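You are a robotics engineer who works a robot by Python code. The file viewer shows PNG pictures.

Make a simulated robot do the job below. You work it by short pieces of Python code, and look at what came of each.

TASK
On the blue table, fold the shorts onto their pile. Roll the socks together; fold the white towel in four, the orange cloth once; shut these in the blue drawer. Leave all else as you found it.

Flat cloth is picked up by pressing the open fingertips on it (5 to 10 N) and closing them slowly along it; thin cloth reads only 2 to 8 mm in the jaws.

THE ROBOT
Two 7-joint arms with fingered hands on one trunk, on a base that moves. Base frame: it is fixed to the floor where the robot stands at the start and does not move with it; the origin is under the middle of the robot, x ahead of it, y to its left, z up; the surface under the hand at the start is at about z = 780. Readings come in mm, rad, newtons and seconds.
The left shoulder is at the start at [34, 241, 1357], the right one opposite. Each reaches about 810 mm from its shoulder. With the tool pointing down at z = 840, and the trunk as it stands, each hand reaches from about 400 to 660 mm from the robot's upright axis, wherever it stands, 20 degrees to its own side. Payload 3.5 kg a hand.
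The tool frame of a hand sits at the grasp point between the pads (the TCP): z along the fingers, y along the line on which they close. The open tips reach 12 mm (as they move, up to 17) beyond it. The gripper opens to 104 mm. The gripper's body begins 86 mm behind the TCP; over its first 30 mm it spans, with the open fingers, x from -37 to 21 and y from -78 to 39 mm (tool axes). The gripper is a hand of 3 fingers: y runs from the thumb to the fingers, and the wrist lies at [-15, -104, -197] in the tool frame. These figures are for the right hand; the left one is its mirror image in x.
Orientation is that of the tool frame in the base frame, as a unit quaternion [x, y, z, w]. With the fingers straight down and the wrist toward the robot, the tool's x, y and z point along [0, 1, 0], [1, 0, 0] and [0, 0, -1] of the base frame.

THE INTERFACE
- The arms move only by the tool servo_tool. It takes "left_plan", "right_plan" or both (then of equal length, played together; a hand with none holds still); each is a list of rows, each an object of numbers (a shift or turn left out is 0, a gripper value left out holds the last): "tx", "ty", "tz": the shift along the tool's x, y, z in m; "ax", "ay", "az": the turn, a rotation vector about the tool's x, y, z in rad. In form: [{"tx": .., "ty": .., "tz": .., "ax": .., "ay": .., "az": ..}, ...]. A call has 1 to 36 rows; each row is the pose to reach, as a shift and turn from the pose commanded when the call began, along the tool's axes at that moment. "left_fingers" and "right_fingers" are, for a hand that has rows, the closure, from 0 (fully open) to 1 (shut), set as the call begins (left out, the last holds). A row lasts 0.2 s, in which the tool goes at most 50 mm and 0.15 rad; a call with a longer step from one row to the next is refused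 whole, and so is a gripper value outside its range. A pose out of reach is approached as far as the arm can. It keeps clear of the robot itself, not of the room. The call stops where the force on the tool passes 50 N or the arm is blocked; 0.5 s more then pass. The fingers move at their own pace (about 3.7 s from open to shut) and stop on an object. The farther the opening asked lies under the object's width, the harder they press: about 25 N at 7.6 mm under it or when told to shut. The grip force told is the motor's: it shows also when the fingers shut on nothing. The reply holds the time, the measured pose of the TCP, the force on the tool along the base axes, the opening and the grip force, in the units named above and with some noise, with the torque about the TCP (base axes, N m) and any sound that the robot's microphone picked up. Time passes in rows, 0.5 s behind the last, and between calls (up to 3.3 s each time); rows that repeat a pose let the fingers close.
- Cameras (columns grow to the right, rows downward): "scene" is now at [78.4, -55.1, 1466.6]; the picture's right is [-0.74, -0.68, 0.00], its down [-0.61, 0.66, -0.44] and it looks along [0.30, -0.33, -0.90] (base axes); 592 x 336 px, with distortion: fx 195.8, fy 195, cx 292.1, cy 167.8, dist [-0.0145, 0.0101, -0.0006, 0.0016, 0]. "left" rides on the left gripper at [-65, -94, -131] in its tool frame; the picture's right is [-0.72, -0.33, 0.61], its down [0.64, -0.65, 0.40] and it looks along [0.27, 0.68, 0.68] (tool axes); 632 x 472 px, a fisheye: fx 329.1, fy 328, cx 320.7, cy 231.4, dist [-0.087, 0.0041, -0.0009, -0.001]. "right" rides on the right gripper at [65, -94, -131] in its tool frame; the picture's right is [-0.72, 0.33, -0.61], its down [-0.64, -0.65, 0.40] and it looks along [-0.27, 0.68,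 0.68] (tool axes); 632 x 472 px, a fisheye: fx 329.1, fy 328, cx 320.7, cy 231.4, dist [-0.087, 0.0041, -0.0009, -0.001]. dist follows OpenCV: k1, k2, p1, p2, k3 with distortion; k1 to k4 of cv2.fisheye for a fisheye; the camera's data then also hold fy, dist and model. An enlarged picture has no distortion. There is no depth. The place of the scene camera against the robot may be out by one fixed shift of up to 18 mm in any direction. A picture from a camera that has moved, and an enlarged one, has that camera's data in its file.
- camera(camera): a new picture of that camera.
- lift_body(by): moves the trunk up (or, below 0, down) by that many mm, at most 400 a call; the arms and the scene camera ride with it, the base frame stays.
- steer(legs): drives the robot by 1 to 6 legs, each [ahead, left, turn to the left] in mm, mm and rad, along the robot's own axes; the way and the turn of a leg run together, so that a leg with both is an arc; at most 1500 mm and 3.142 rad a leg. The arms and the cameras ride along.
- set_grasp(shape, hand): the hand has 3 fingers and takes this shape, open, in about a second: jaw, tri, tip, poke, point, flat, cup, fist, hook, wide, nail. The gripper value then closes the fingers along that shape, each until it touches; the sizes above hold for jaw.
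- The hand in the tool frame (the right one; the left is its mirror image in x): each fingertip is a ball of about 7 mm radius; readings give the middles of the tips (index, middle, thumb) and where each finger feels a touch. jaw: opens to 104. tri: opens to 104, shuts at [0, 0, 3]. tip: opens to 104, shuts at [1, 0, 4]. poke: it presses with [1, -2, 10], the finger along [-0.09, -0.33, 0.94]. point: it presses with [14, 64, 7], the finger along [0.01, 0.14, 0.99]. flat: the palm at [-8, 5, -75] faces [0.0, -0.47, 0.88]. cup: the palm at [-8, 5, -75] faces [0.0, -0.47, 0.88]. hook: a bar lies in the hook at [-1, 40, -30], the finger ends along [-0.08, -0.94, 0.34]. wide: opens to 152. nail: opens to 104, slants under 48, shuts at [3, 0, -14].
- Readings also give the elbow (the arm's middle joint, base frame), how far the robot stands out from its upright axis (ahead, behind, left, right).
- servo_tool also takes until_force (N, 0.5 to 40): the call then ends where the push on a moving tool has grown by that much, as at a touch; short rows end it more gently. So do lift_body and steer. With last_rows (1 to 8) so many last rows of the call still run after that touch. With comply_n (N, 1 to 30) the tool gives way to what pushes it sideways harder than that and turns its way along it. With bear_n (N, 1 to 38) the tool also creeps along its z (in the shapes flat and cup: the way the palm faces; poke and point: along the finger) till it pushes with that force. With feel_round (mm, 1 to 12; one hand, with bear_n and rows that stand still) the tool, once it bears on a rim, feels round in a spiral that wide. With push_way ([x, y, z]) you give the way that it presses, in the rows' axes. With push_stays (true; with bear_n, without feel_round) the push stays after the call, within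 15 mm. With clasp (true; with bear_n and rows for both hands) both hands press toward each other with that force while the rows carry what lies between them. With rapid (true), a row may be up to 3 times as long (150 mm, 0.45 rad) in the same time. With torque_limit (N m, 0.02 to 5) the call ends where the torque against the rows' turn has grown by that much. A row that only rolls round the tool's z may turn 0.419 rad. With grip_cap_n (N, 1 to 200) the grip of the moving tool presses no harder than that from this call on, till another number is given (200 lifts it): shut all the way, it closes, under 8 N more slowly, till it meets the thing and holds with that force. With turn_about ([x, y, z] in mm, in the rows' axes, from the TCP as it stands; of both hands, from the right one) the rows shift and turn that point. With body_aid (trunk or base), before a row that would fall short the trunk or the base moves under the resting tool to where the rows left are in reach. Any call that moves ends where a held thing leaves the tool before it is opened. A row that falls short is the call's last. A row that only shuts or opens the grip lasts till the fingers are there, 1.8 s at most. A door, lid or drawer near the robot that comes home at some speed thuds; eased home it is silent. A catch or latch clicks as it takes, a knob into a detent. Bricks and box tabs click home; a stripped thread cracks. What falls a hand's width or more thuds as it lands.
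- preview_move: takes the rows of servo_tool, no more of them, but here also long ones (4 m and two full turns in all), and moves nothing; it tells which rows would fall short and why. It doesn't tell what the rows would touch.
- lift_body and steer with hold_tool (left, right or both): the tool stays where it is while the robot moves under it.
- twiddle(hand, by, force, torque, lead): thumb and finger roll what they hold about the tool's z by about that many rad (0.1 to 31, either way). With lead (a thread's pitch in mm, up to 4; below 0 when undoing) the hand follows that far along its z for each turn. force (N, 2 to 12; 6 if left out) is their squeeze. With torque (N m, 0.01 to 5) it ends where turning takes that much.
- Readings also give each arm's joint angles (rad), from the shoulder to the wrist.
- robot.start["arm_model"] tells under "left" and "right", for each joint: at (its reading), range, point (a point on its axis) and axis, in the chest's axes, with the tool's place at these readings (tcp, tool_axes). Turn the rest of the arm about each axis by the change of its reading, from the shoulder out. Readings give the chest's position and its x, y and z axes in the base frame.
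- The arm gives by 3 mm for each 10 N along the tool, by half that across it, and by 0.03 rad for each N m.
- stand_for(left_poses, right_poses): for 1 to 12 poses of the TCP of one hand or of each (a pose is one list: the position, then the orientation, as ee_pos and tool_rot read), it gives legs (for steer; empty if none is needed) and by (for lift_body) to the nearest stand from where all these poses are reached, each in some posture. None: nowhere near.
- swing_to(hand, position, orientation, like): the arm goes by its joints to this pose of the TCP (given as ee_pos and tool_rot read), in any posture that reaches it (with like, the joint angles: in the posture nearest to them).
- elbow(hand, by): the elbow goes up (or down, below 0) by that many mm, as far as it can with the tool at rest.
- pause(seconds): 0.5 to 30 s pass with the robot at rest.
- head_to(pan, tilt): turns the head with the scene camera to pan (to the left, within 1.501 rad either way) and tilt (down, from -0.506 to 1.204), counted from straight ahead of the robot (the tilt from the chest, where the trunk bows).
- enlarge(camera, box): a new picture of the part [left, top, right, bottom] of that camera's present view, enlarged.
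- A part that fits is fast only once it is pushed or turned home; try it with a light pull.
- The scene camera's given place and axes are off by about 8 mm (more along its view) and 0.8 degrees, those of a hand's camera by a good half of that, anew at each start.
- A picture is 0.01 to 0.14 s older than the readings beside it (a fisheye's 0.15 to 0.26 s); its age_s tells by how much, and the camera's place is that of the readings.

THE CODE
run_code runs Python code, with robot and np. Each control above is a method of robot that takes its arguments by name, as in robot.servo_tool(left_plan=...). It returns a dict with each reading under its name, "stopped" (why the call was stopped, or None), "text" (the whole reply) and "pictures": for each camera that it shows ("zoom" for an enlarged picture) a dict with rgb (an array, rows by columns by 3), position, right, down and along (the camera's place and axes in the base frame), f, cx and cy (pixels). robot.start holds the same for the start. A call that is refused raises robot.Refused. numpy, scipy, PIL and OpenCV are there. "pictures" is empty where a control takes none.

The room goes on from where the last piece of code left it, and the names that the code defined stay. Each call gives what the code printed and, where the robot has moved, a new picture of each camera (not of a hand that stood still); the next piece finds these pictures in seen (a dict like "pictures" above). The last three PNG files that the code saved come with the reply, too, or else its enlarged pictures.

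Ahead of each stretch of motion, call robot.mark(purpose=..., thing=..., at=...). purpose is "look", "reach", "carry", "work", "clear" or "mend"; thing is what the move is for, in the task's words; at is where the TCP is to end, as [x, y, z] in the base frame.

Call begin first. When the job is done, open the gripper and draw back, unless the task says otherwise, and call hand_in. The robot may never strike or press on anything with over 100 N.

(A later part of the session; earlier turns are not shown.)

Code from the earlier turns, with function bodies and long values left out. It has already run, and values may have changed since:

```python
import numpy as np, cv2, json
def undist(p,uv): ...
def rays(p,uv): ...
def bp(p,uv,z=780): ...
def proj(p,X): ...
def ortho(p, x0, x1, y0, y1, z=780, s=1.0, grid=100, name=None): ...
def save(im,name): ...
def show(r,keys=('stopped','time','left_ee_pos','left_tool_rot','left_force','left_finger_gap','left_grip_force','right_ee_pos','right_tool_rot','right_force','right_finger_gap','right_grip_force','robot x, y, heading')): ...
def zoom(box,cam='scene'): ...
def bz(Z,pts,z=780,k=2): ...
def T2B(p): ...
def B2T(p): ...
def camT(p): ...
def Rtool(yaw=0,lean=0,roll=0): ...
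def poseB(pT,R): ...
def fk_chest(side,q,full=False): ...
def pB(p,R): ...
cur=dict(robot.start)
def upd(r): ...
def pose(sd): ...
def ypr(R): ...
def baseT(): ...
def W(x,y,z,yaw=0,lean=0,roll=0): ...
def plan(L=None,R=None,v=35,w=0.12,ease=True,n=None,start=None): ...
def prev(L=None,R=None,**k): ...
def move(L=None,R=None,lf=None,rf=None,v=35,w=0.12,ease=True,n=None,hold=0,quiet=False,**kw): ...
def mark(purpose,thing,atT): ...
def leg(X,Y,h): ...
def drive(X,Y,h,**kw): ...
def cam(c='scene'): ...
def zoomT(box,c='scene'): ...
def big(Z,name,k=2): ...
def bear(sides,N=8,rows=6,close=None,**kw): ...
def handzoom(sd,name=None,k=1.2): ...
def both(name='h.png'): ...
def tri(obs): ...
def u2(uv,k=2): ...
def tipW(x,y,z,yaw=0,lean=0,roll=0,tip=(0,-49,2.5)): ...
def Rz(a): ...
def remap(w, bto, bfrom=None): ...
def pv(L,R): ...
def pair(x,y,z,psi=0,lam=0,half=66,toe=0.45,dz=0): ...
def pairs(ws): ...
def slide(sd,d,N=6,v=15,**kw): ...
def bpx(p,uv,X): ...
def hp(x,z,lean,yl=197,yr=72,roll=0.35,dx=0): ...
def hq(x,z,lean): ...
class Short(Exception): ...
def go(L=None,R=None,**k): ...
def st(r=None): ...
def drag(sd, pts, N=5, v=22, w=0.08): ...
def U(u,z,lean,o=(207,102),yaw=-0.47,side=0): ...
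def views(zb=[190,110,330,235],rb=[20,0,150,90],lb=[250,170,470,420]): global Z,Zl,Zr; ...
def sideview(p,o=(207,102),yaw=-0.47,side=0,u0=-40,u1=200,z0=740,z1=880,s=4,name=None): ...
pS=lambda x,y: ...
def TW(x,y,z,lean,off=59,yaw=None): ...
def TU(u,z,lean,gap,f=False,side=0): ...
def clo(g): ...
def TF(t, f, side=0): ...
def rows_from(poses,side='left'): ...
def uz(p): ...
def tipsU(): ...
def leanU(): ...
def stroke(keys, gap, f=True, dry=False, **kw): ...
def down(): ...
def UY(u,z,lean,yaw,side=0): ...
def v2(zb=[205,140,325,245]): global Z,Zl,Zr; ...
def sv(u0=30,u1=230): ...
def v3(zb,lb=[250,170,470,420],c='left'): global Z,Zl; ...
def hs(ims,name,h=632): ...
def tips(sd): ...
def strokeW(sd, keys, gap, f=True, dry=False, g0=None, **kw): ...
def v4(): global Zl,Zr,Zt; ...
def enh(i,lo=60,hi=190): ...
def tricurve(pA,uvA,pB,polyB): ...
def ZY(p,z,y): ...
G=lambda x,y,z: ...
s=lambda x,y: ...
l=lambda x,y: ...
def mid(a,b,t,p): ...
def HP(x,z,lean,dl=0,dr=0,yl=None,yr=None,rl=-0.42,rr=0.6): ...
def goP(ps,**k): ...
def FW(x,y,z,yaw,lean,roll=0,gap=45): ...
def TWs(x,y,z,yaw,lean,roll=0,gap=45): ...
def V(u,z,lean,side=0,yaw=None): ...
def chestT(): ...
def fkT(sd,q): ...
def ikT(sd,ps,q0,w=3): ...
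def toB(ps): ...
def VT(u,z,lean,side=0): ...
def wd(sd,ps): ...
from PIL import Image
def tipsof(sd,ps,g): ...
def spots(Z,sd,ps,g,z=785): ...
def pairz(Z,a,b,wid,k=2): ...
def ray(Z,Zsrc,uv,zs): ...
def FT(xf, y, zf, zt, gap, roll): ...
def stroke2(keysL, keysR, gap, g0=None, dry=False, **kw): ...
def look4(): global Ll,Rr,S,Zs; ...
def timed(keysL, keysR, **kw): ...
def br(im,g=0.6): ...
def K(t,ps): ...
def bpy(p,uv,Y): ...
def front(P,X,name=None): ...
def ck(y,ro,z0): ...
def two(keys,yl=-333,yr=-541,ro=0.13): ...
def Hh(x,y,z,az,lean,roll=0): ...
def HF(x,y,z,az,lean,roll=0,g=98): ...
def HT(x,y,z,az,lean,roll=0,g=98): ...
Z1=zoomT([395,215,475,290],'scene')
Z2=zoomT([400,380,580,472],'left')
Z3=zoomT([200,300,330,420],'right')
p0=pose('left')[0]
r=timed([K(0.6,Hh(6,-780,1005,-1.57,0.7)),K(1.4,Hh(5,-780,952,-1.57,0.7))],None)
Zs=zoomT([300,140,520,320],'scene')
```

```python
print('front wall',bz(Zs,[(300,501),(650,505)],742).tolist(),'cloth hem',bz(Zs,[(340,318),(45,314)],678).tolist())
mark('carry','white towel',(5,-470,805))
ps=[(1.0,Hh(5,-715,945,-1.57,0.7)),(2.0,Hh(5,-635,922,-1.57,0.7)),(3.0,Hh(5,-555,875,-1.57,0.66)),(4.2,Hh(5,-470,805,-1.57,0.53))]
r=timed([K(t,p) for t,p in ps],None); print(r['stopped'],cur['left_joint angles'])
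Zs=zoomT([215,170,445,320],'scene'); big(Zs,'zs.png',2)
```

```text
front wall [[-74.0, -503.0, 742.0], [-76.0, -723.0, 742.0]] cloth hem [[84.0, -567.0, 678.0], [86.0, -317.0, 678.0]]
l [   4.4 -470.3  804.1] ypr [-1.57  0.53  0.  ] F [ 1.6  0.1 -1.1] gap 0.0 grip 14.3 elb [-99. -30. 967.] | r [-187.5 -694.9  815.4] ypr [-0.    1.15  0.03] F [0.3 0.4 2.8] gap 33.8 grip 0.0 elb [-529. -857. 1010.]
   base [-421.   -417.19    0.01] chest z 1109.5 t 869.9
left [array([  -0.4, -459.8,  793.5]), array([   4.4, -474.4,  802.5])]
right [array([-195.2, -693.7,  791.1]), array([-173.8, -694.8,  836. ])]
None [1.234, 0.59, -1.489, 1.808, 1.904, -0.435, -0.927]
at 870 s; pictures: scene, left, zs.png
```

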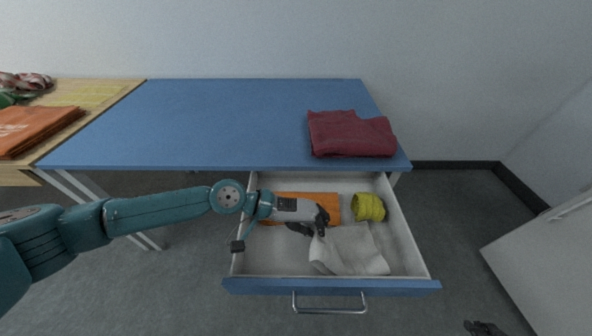

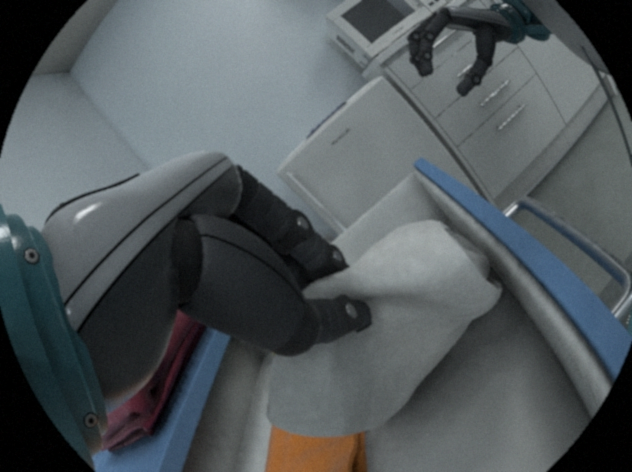

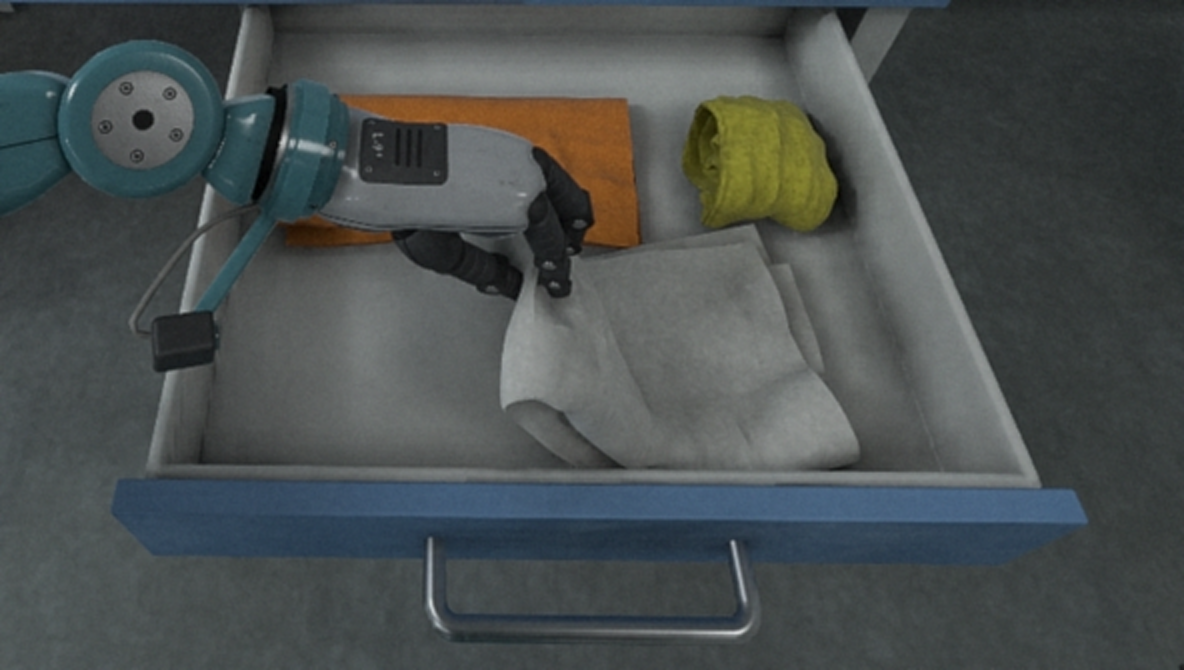

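```python
mark('carry','white towel',(7,-381,700))
ps=[(0.8,Hh(5,-436,768,-1.57,0.47)),(1.6,Hh(6,-399,724,-1.57,0.39)),(2.2,Hh(7,-381,700,-1.57,0.35))]
r=timed([K(t,p) for t,p in ps],None); print(r['stopped'],cur['left_joint angles'])
Zs=zoomT([215,170,445,320],'scene'); big(Zs,'zs.png',2)
```

```text
l [   7.1 -381.3  701. ] ypr [-1.57  0.35 -0.  ] F [ 0.8 -0.9  1.7] gap 0.0 grip 14.1 elb [-133.   -3.  946.] | r [-187.5 -695.1  815.3] ypr [-0.01  1.15  0.03] F [0.6 0.5 2.8] gap 33.8 grip 0.0 elb [-529. -857. 1010.]
   base [-421.   -417.19    0.01] chest z 1108.9 t 872.7
left [array([   1.9, -368.1,  692.2]), array([   7.2, -385.1,  698.7])]
right [array([-195.3, -693.9,  791. ]), array([-173.9, -695.1,  835.9])]
None [1.093, 0.698, -1.482, 1.669, 1.946, -0.557, -1.187]
at 873 s; pictures: scene, left, zs.png
```

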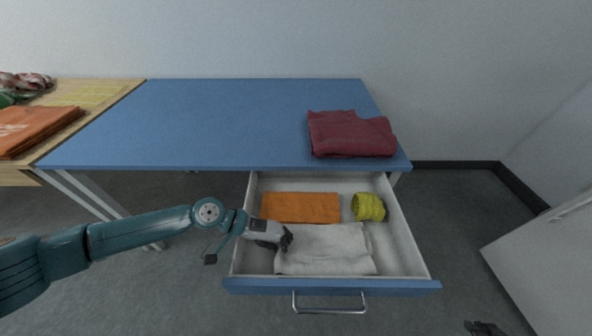

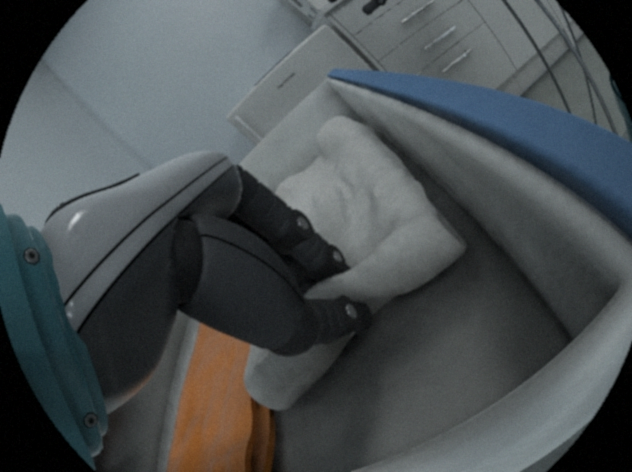

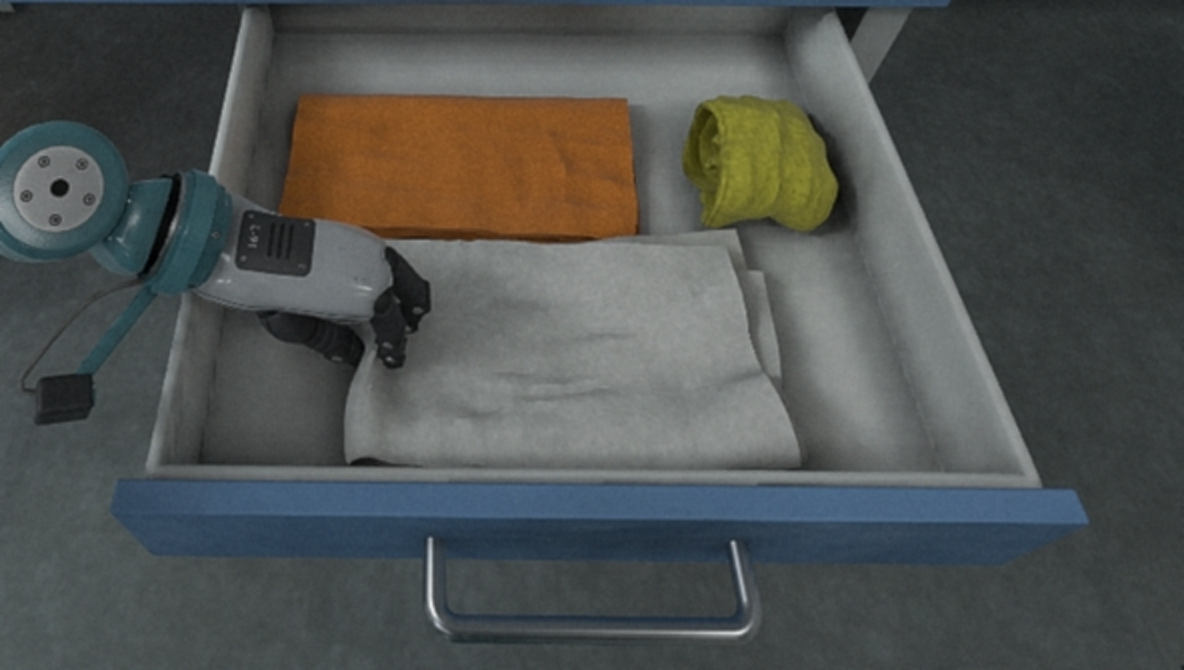

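```python
mark('clear','white towel',(7,-350,790))
ps=[(0.6,Hh(7,-384,705,-1.57,0.34)),(1.3,Hh(7,-386,710,-1.57,0.3)),(2.1,Hh(7,-362,715,-1.57,0.2)),(2.7,Hh(7,-354,738,-1.57,0.16)),(3.3,Hh(10,-345,790,-1.55,0.18))]
r=timed([K(t,p) for t,p in ps],None,left_fingers=clo(36),grip_cap_n=200); print(r['stopped'],cur['left_joint angles'])
Zs=zoomT([215,170,445,320],'scene'); big(Zs,'zs.png',2)
Zl=zoomT([280,180,560,460],'left'); big(Zl,'zl.png',1)
```

```text
l [   9.8 -344.7  789.7] ypr [-1.55  0.18  0.01] F [ 0.4 -0.1 -0.6] gap 37.2 grip 0.1 elb [-115.   29. 1029.] | r [-187.6 -694.9  815.4] ypr [-0.    1.15  0.03] F [0.6 0.4 3.5] gap 33.8 grip 0.1 elb [-529. -857. 1010.]
   base [-421.   -417.19    0.01] chest z 1109.8 t 876.4
left [array([   9.5, -319.8,  782. ]), array([  10.2, -370.4,  790. ])]
right [array([-195.3, -693.7,  791.1]), array([-173.9, -694.9,  836. ])]
None [1.449, 0.829, -1.623, 1.941, 1.733, -0.656, -0.691]
at 876 s; pictures: scene, left, zs.png, zl.png
```

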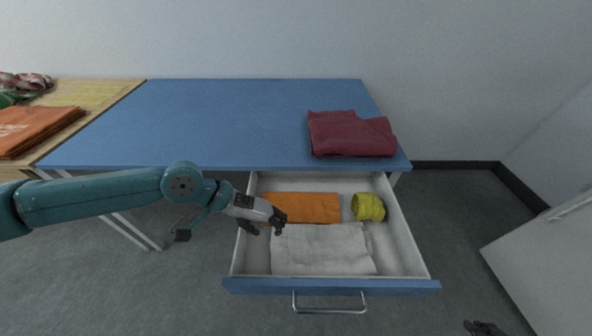

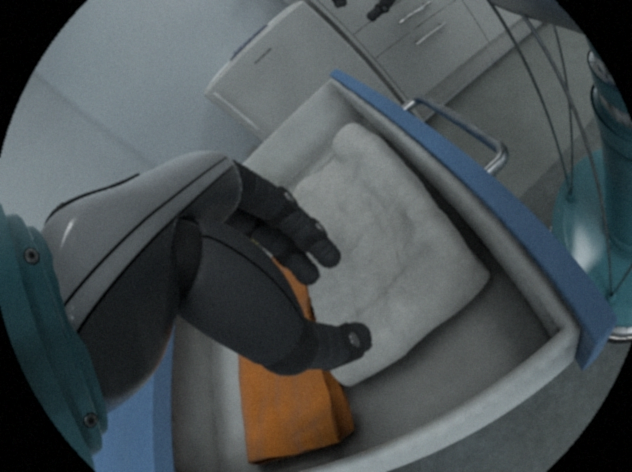

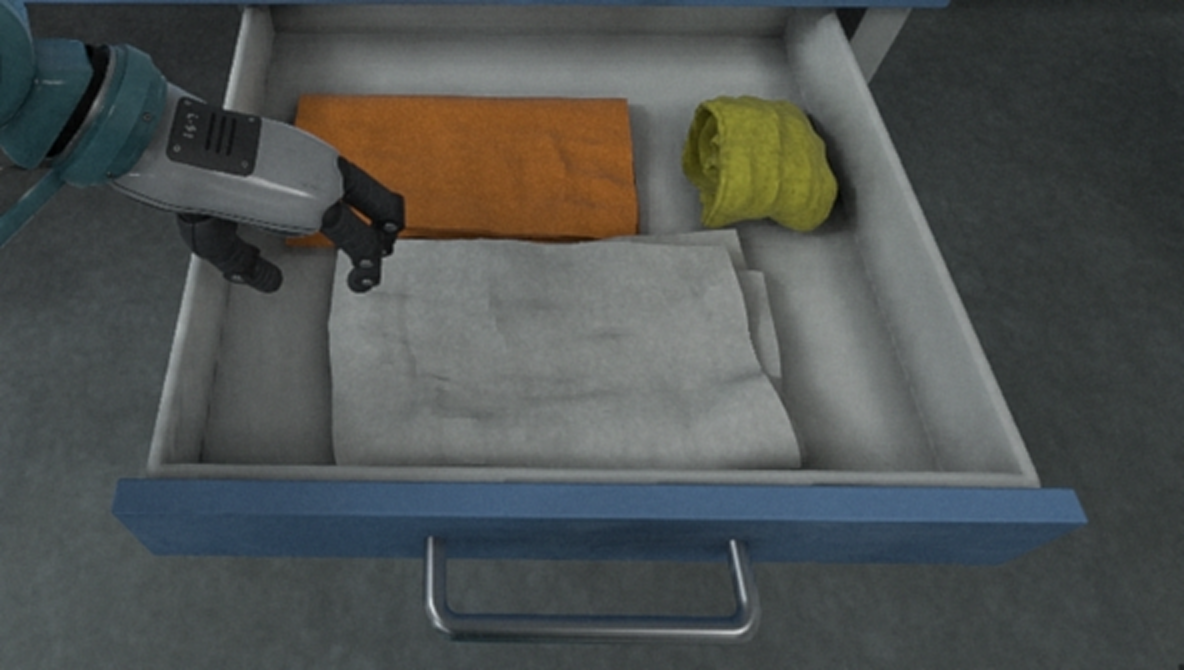

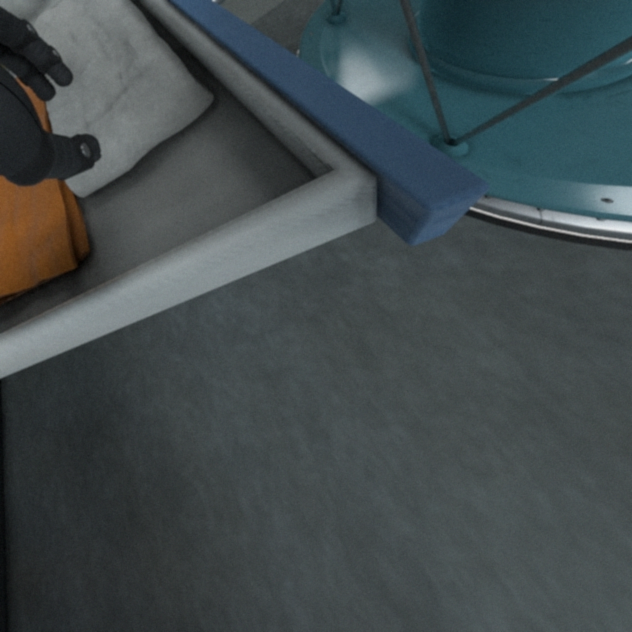

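```python
o=ortho(Zs,-110,300,-760,-240,z=685,s=2.2,grid=50,name='ortho.png')
Z1=zoomT([340,183,400,228],'scene'); big(Z1,'zs.png',2)
Z2=zoomT([340,215,400,282],'scene'); Z3=zoomT([315,105,395,185],'left'); hs([br(Z2['rgb'],0.8),br(Z3['rgb'],0.8)],'zl.png',h=600)
```

```text
at 876 s; pictures: ortho.png, zs.png, zl.png
```

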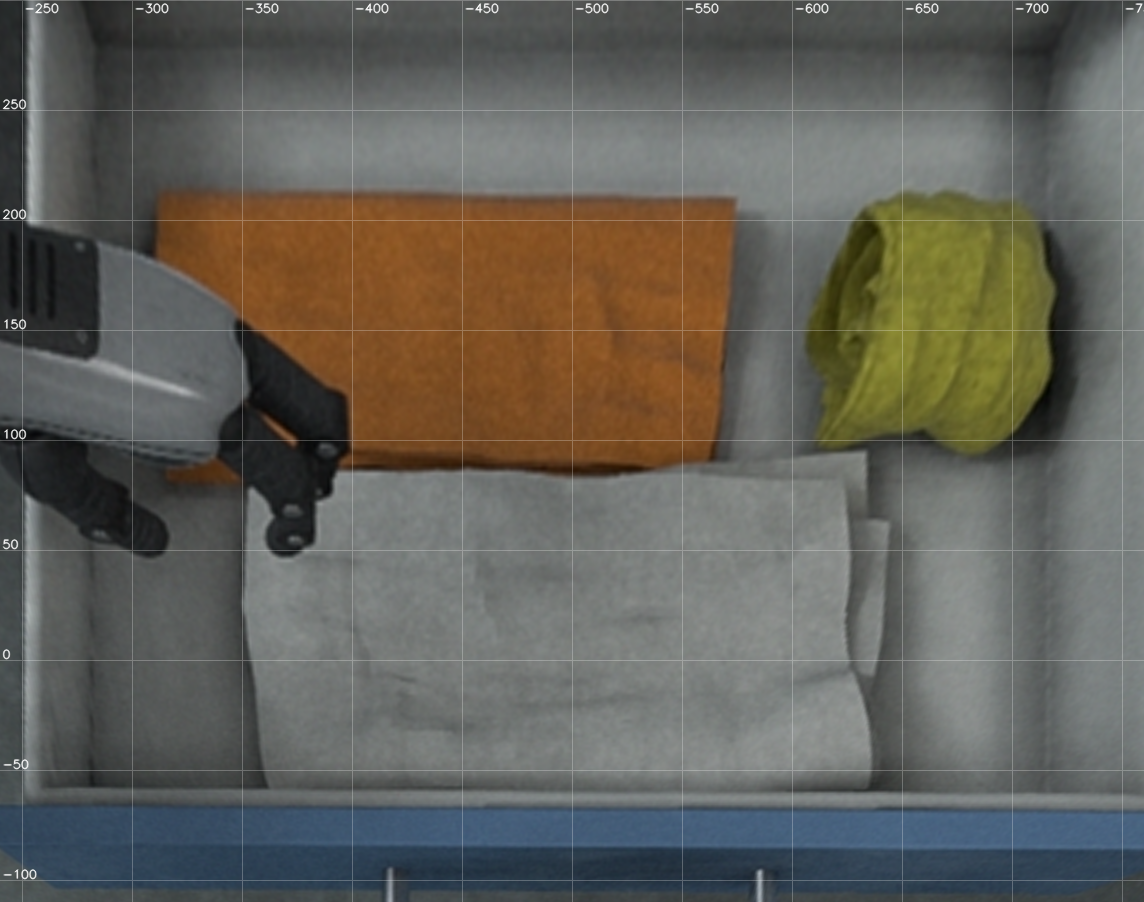

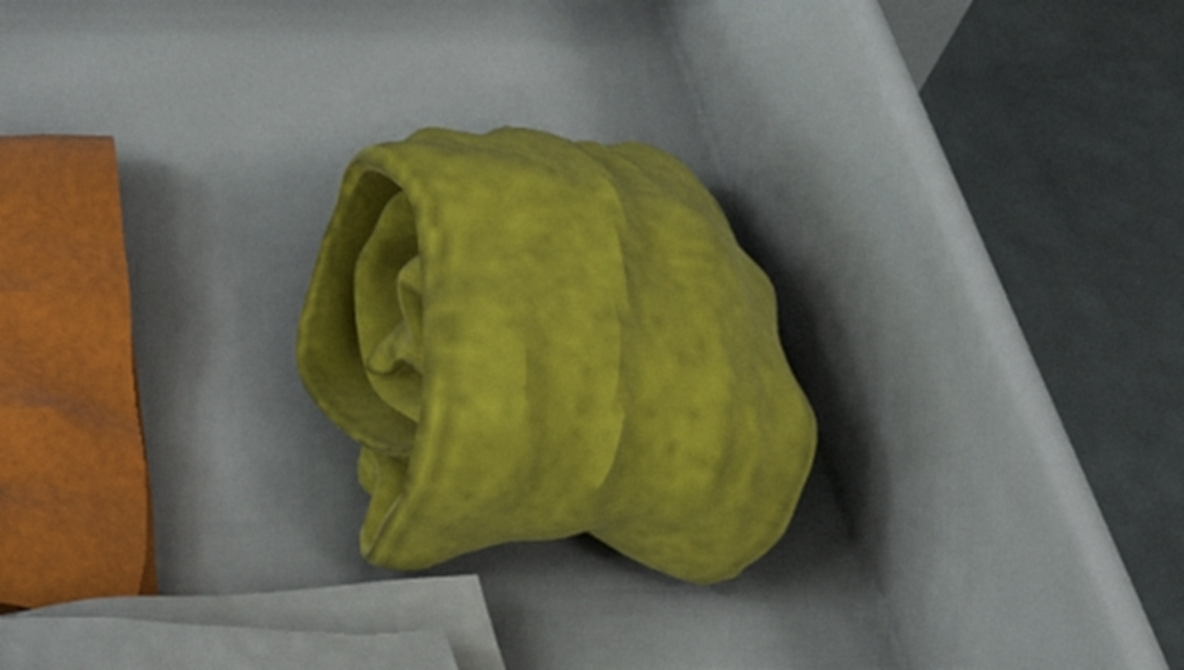

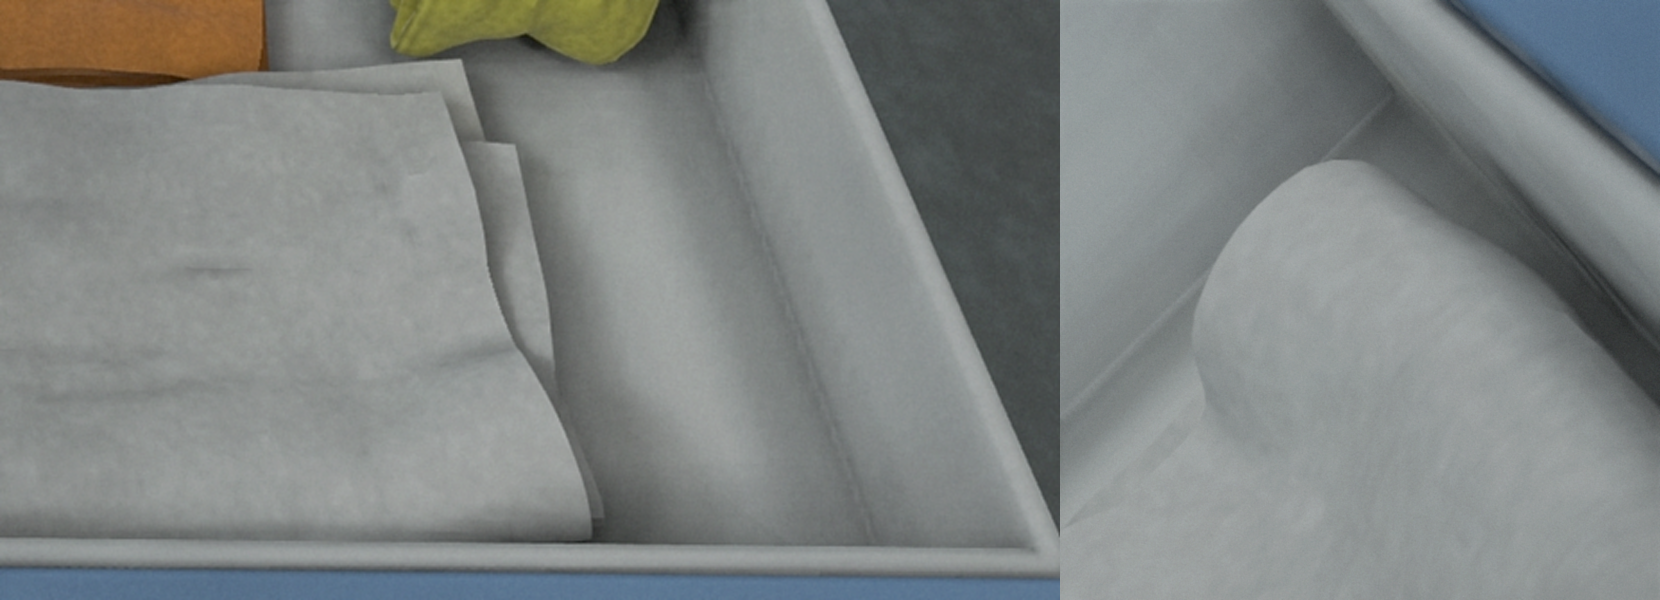

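```python
for uv in ((400,165),(428,220),(430,310),(430,420)):
    print(uv,bpy(Z1,(uv[0]/2,uv[1]/2),-606),bpy(Z1,(uv[0]/2,uv[1]/2),-616),bpy(Z1,(uv[0]/2,uv[1]/2),-624))
Rp=[Hh(-175,-660,765,0.1,1.15,0),Hh(-150,-618,700,0.2,1.15,0),Hh(-120,-612,695,0.2,1.15,0),Hh(50,-612,695,0.1,1.15,0),Hh(180,-612,695,0.0,1.15,0),Hh(228,-612,695,0.0,1.15,0)]
print([wd('right',p) for p in Rp])
Lp=[Hh(20,-280,850,-1.3,0.3),Hh(40,-200,870,-0.9,0.45)]+[Hh(50,-150,870,-0.5,0.55)]*4
print([wd('left',p) for p in Lp])
print(robot.preview_move(left_plan=rows_from(Lp,'left'),right_plan=rows_from(Rp,'right'))['text'])
q=np.array(cur['right_joint angles'])
for ps in Rp:
    out=ikT('right',ps,q); q=np.array(out[0]); print(ps[0].round(),q.round(2),round(out[1],2))
```

```text
(400, 165) [ 136. -606.  773.] [ 154. -616.  749.] [ 169. -624.  729.]
(428, 220) [ 118. -606.  779.] [ 136. -616.  755.] [ 150. -624.  736.]
(430, 310) [ 105. -606.  768.] [ 122. -616.  743.] [ 135. -624.  723.]
(430, 420) [  90. -606.  754.] [ 105. -616.  728.] [ 118. -624.  707.]
[369, 427, 430, 455, 513, 540]
[339, 314, 282, 282, 282, 282]
every row is in reach
left fingertips at the last pose, as now bent (base frame): [[6.0, -180.0, 879.0], [19.0, -169.0, 879.0], [-19.0, -143.0, 853.0]]
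right fingertips at the last pose, as now bent (base frame): [[15.0, -653.0, 715.0], [9.0, -668.0, 715.0], [-7.0, -651.0, 671.0]]
[-175. -660.  765.] [-0.82  0.66 -0.41  1.99 -2.45 -1.17  2.59] 0.02
[-150. -618.  700.] [-0.56  0.56 -0.54  1.72 -2.54 -1.14  2.68] 0.04
[-120. -612.  695.] [-0.48  0.54 -0.54  1.7  -2.53 -1.07  2.69] 0.0
[  50. -612.  695.] [-0.09  0.37 -0.46  1.57 -2.4  -0.76  2.64] 0.02
[ 180. -612.  695.] [ 0.28  0.2  -0.43  1.21 -2.37 -0.7   2.63] 0.04
[ 228. -612.  695.] [ 0.46  0.17 -0.46  0.99 -2.39 -0.72  2.7 ] 0.04
at 876 s; pictures: scene
```

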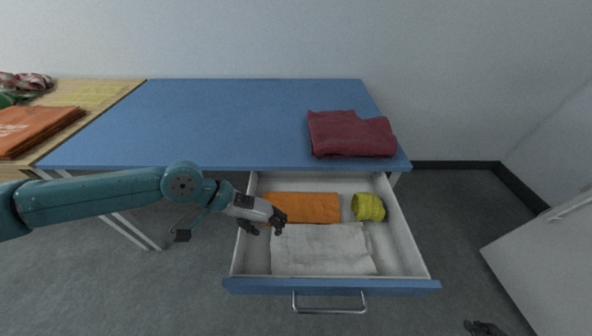

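```python
mark('work','blue drawer',(186,-612,695))
kR=[K(0.8,Rp[0]),K(1.6,Rp[1]),K(2.2,Hh(-126,-612,695,0.2,1.15)),K(2.8,Hh(-100,-612,695,0.19,1.15)),K(4.4,Rp[3]),K(5.6,Hh(160,-612,695,0.03,1.15)),K(6.2,Hh(186,-612,695,0.0,1.15))]
kL=[K(1.0,Lp[0]),K(2.0,Lp[1]),K(3.0,Lp[2]),K(6.2,Lp[2])]
r=timed(kL,kR,left_fingers=0.0); print(r['stopped'],cur['right_joint angles'],[l for l in cur['text'].split('\n') if 'touch' in l or 'sound' in l or 'heard' in l])
Zs=zoomT([235,130,425,240],'scene'); big(Zs,'zs.png',2)
```

```text
>> right_touch: [[7.0, 24.5, 12.5], [-10.9, 27.7, 10.8], -]
l [  50.1 -150.2  869. ] ypr [-0.5   0.55 -0.01] F [ 1.4  0.7 -1.5] gap 101.8 grip 0.0 elb [-303.  126. 1092.] | r [ 182.9 -611.4  694.4] ypr [ 0.    1.15 -0.  ] F [-8.5  1.5  3. ] gap 34.2 grip 0.2 elb [-265. -722.  815.]
   base [-421.   -417.19    0.01] chest z 1109.6 t 883.3
left [array([   6.2, -125.8,  835.7]), array([  95.3, -174.7,  896.5])]
right [array([ 175.1, -610.3,  670. ]), array([ 196.8, -611.4,  715.3])]
None [0.33, 0.267, -0.56, 1.194, -2.197, -0.757, 2.548] ['right_touch: [[7.0, 24.5, 12.5], [-10.9, 27.7, 10.8], -]']
at 884 s; pictures: scene, right, left, zs.png
```

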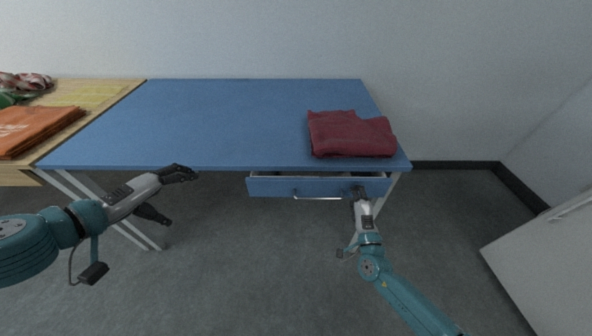

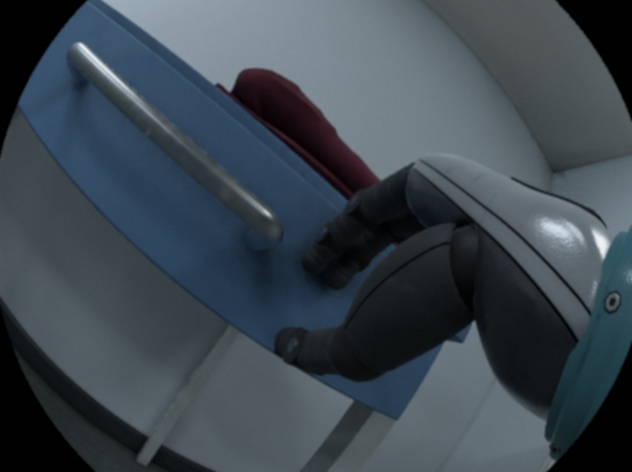

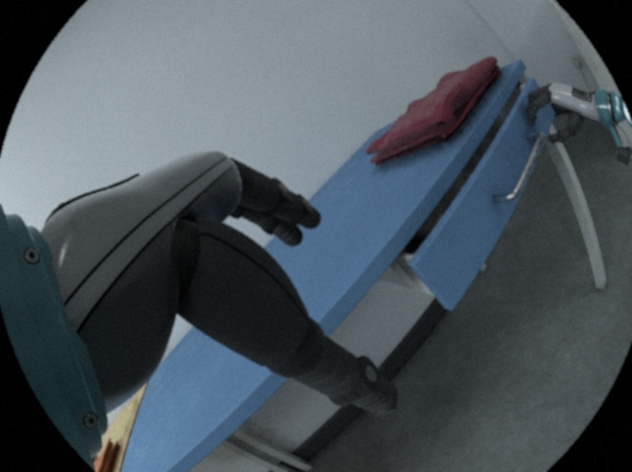

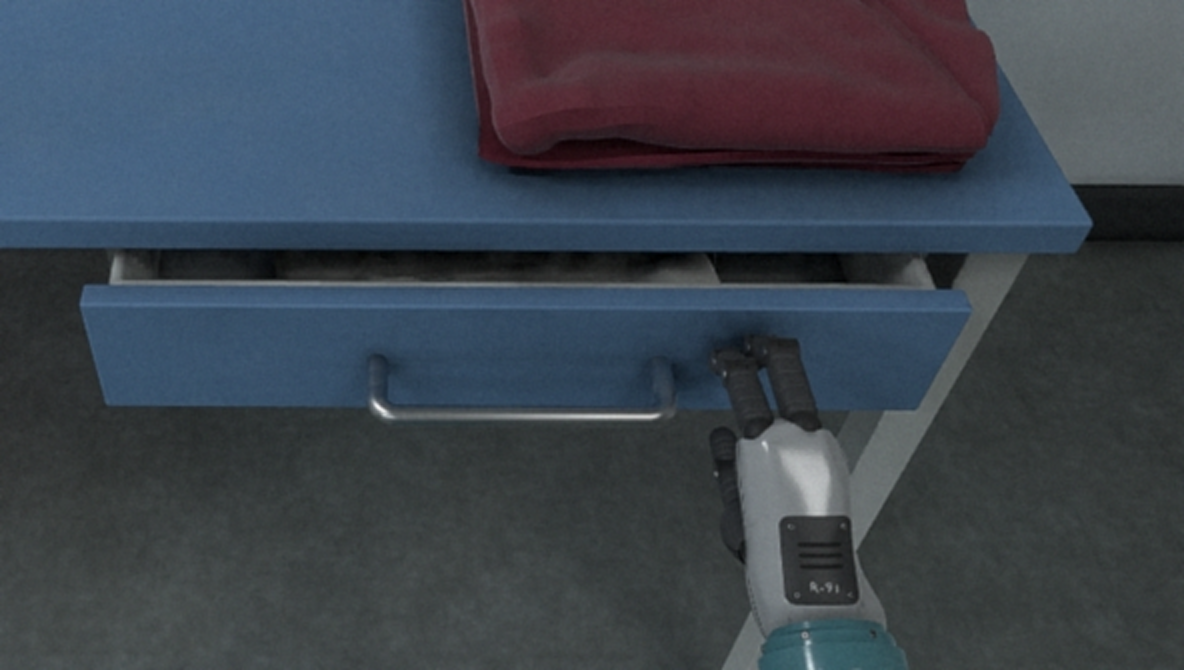

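```python
mark('work','blue drawer',(223,-612,695))
r=move(None,[Hh(234,-612,695,0.0,1.15)],v=3.2,ease=False,until_force=8)
print(r['stopped'],[x.round(1) for x in tips('right')],[l for l in r['text'].split('\n') if 'touch' in l or 'sound' in l or 'heard' in l or 'click' in l or 'thud' in l])
Zs=zoomT([235,130,425,240],'scene'); big(Zs,'zs.png',2)
```

```text
STOPPED: stopped in row 16 (right hand): the force on the tool changed by as much as was asked; the commanded pose now lies on the row's line, as far along as the tool got
  >> right_touch: [[9.5, 25.0, 11.8], -, -]
  >> heard: thud
  >> stopped in row 16 (right hand): the force on the tool changed by as much as was asked; the commanded pose now lies on the row's line, as far along as the tool got
l [  50.3 -150.3  868.9] ypr [-0.5   0.55 -0.01] F [ 1.7  1.2 -1.7] gap 101.8 grip 0.0 elb [-303.  126. 1092.] | r [ 225.8 -611.3  695.5] ypr [ 0.01  1.15 -0.  ] F [-5.5 -0.3  2.8] gap 34.6 grip 0.0 elb [-222. -710.  824.]
   base [-420.77 -417.21    0.01] chest z 1109.5 t 887.4
stopped in row 16 (right hand): the force on the tool changed by as much as was asked; the commanded pose now lies on the row's line, as far along as the tool got [array([ 218.1, -610.3,  671.1]), array([ 239.6, -611.3,  716. ])] ['right_touch: [[9.5, 25.0, 11.8], -, -]', 'heard: thud']
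at 887 s; pictures: scene, right, zs.png
```

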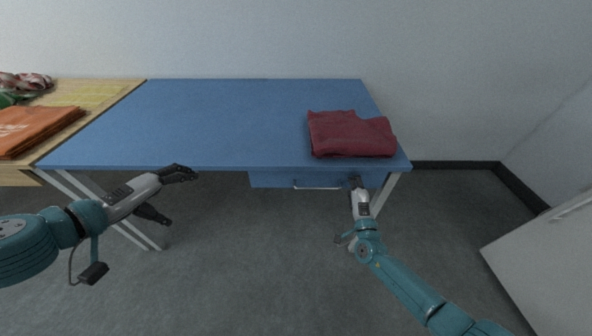

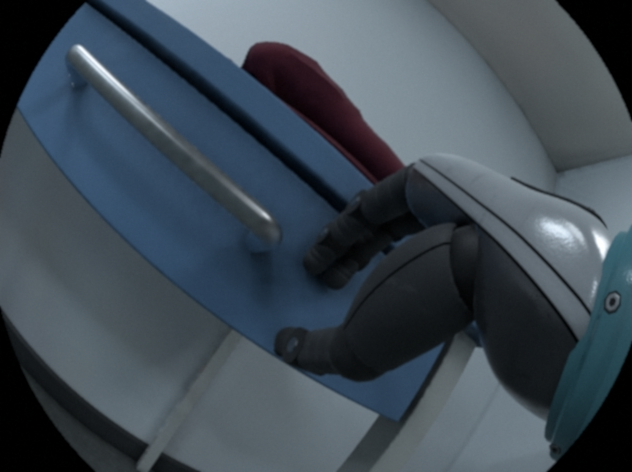

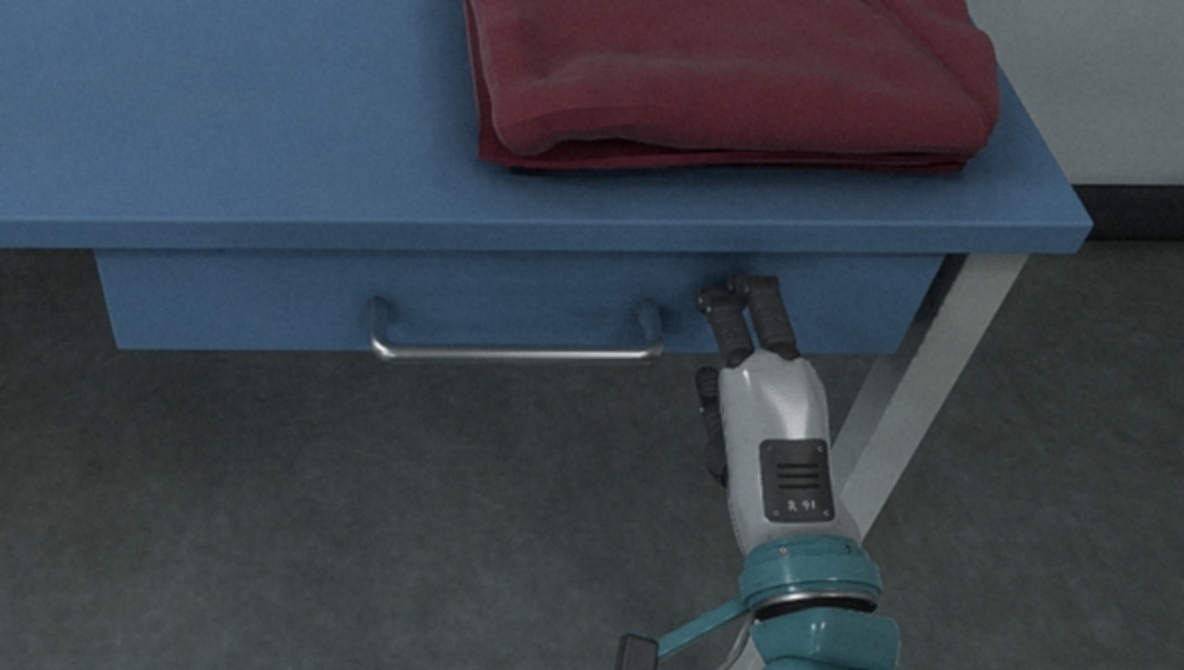

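```python
mark('clear','blue drawer',(70,-670,800))
r=timed(None,[K(0.6,Hh(190,-614,697,0,1.15)),K(1.6,Hh(115,-640,735,0.03,1.1)),K(2.6,Hh(70,-670,800,0.05,0.95))],right_fingers=0.0); print(r['stopped'])
S=cam('scene'); Image.fromarray(S['rgb']).resize((1776,1008),Image.LANCZOS).save('scene.png')
Zs=zoomT([235,95,425,210],'scene'); big(Zs,'zs.png',2)
Zh=zoomT([280,165,360,200],'scene'); big(Zh,'zh.png',2)
```

```text
l [  50.6 -150.   868.3] ypr [-0.5   0.55 -0.01] F [ 1.3  1.  -1.5] gap 101.8 grip 0.1 elb [-303.  126. 1092.] | r [  71.9 -669.9  800. ] ypr [0.04 0.94 0.01] F [0.  0.4 2.6] gap 95.8 grip 0.0 elb [-411. -788.  847.]
   base [-421.   -417.19    0.01] chest z 1109.7 t 890.6
left [array([   6.6, -125.6,  835.2]), array([  95.9, -174.5,  895.6])]
right [array([  38.1, -671.3,  751.5]), array([ 109.5, -668.5,  845.7])]
None
at 893 s; pictures: scene, right, scene.png, zs.png, zh.png
```

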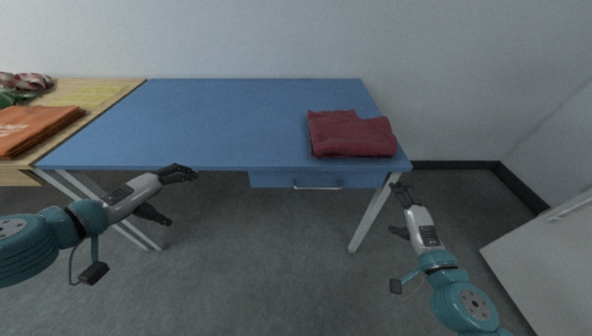

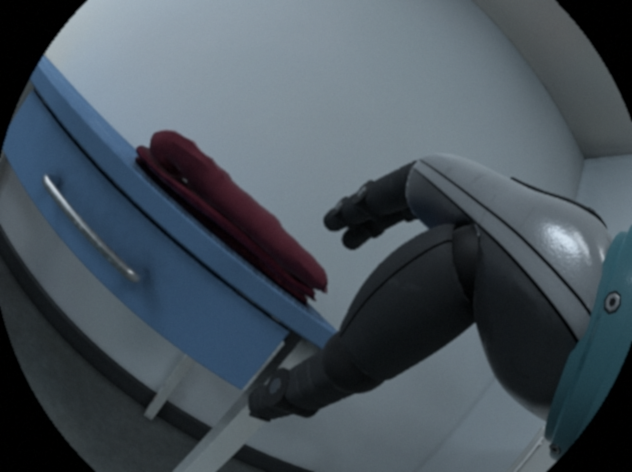

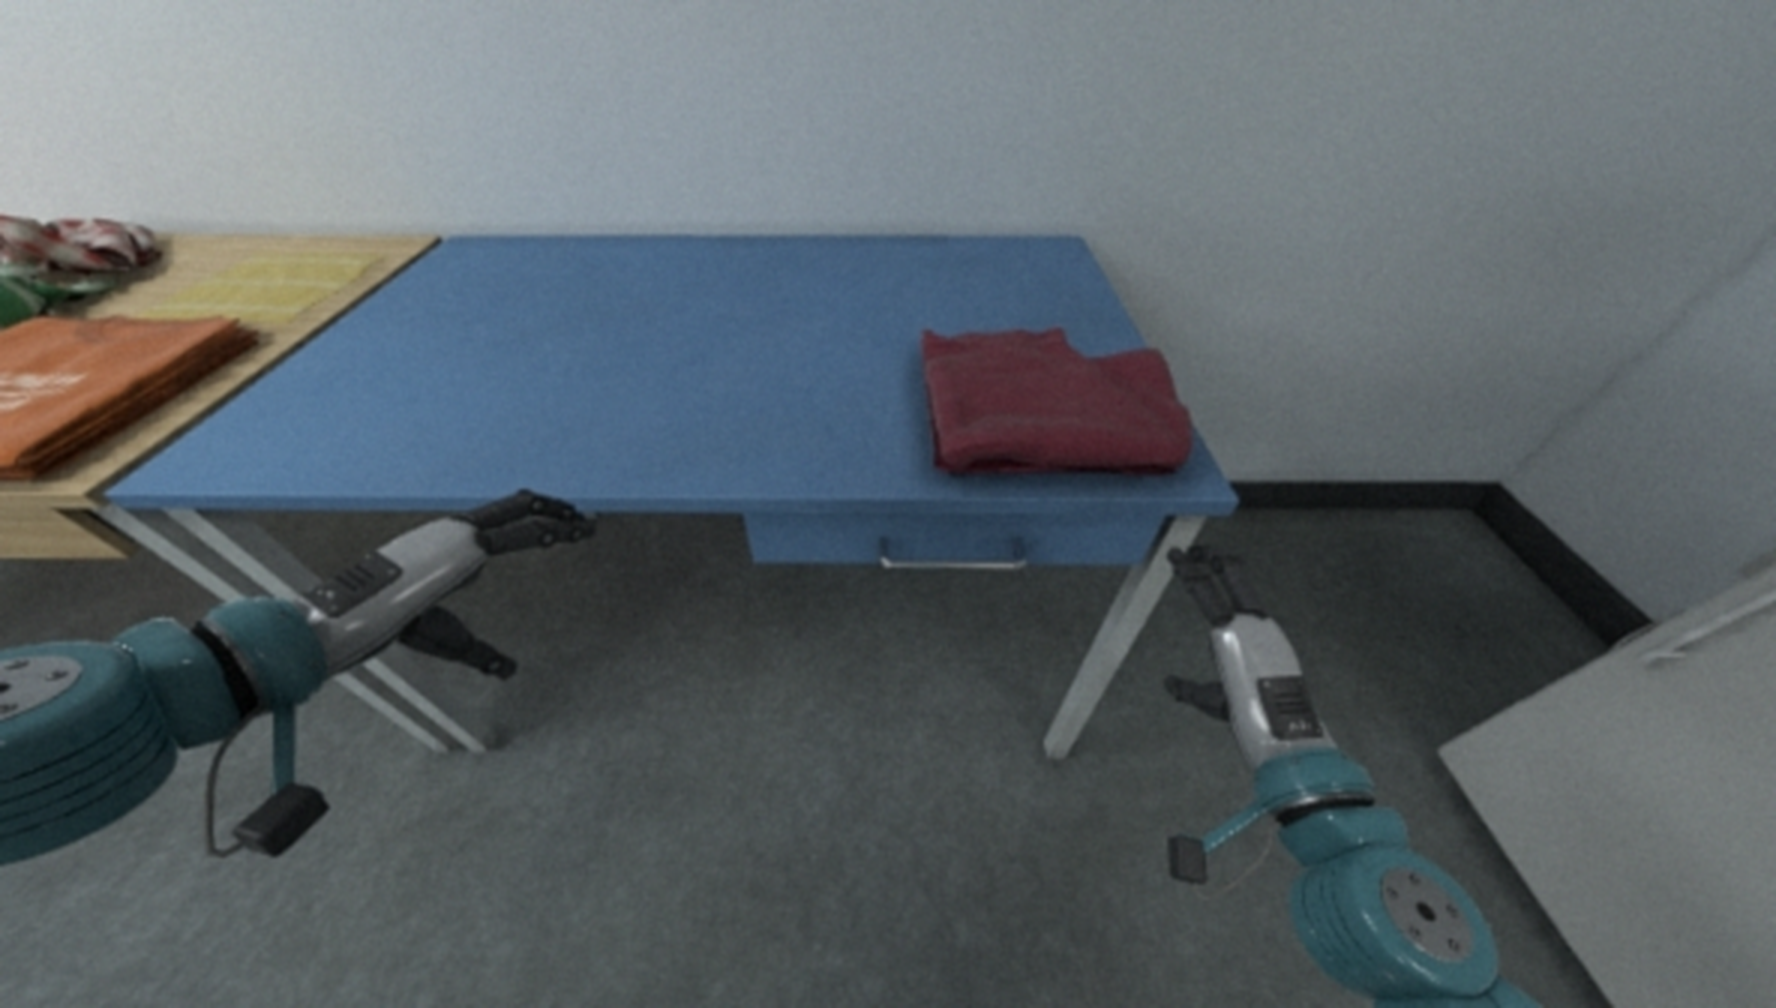

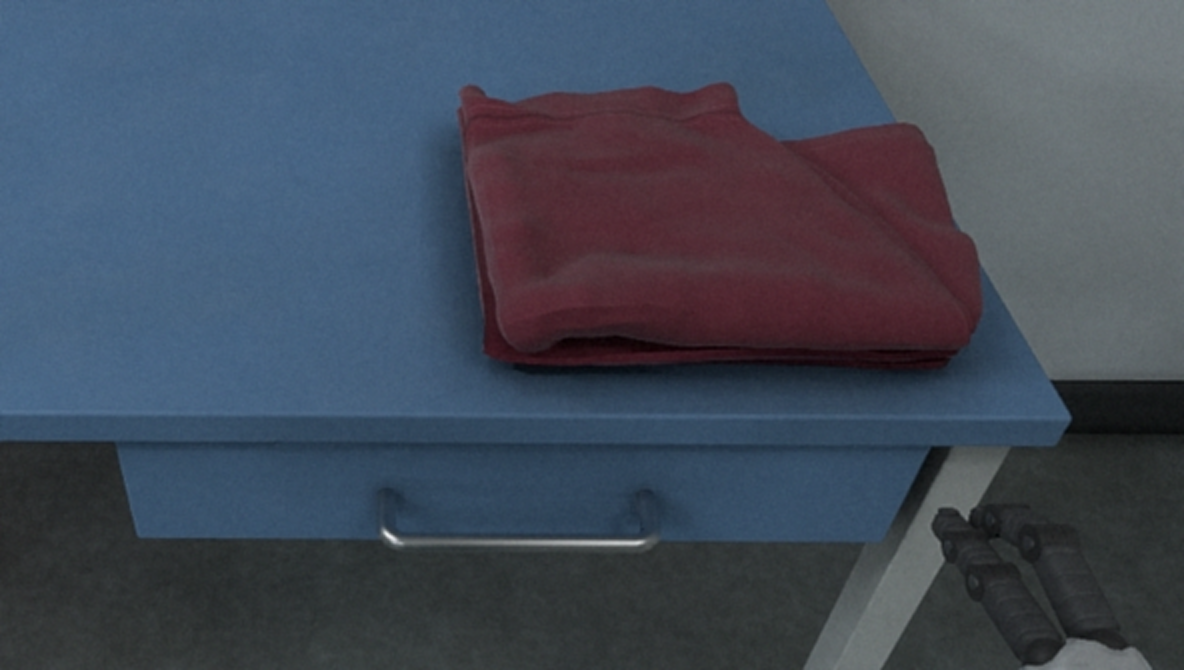

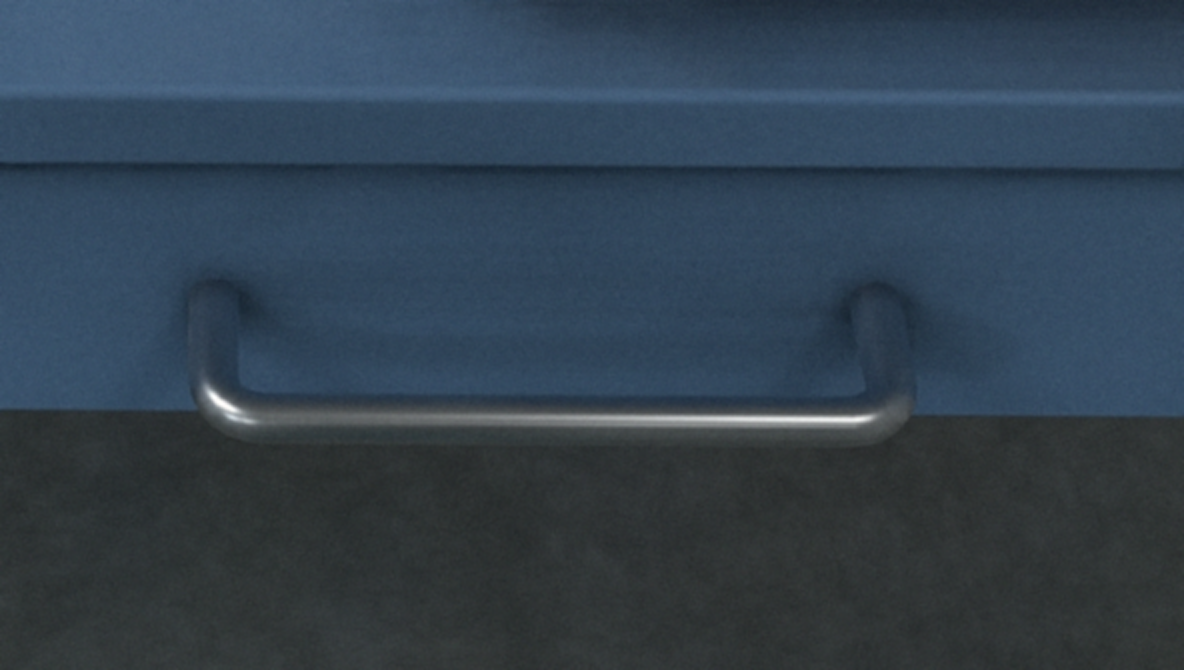

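```python
print('bar',bz(Zh,[(550,420)],700).tolist(),'(before: 215)','edge',bz(Zh,[(550,98)],780).tolist(),'(before: 245)')
```

```text
bar [[215.0, -502.0, 700.0]] (before: 215) edge [[244.0, -497.0, 780.0]] (before: 245)
at 893 s; pictures: none, as the robot has not moved
```

Request:
hand_in()

```text
Handed in.
```

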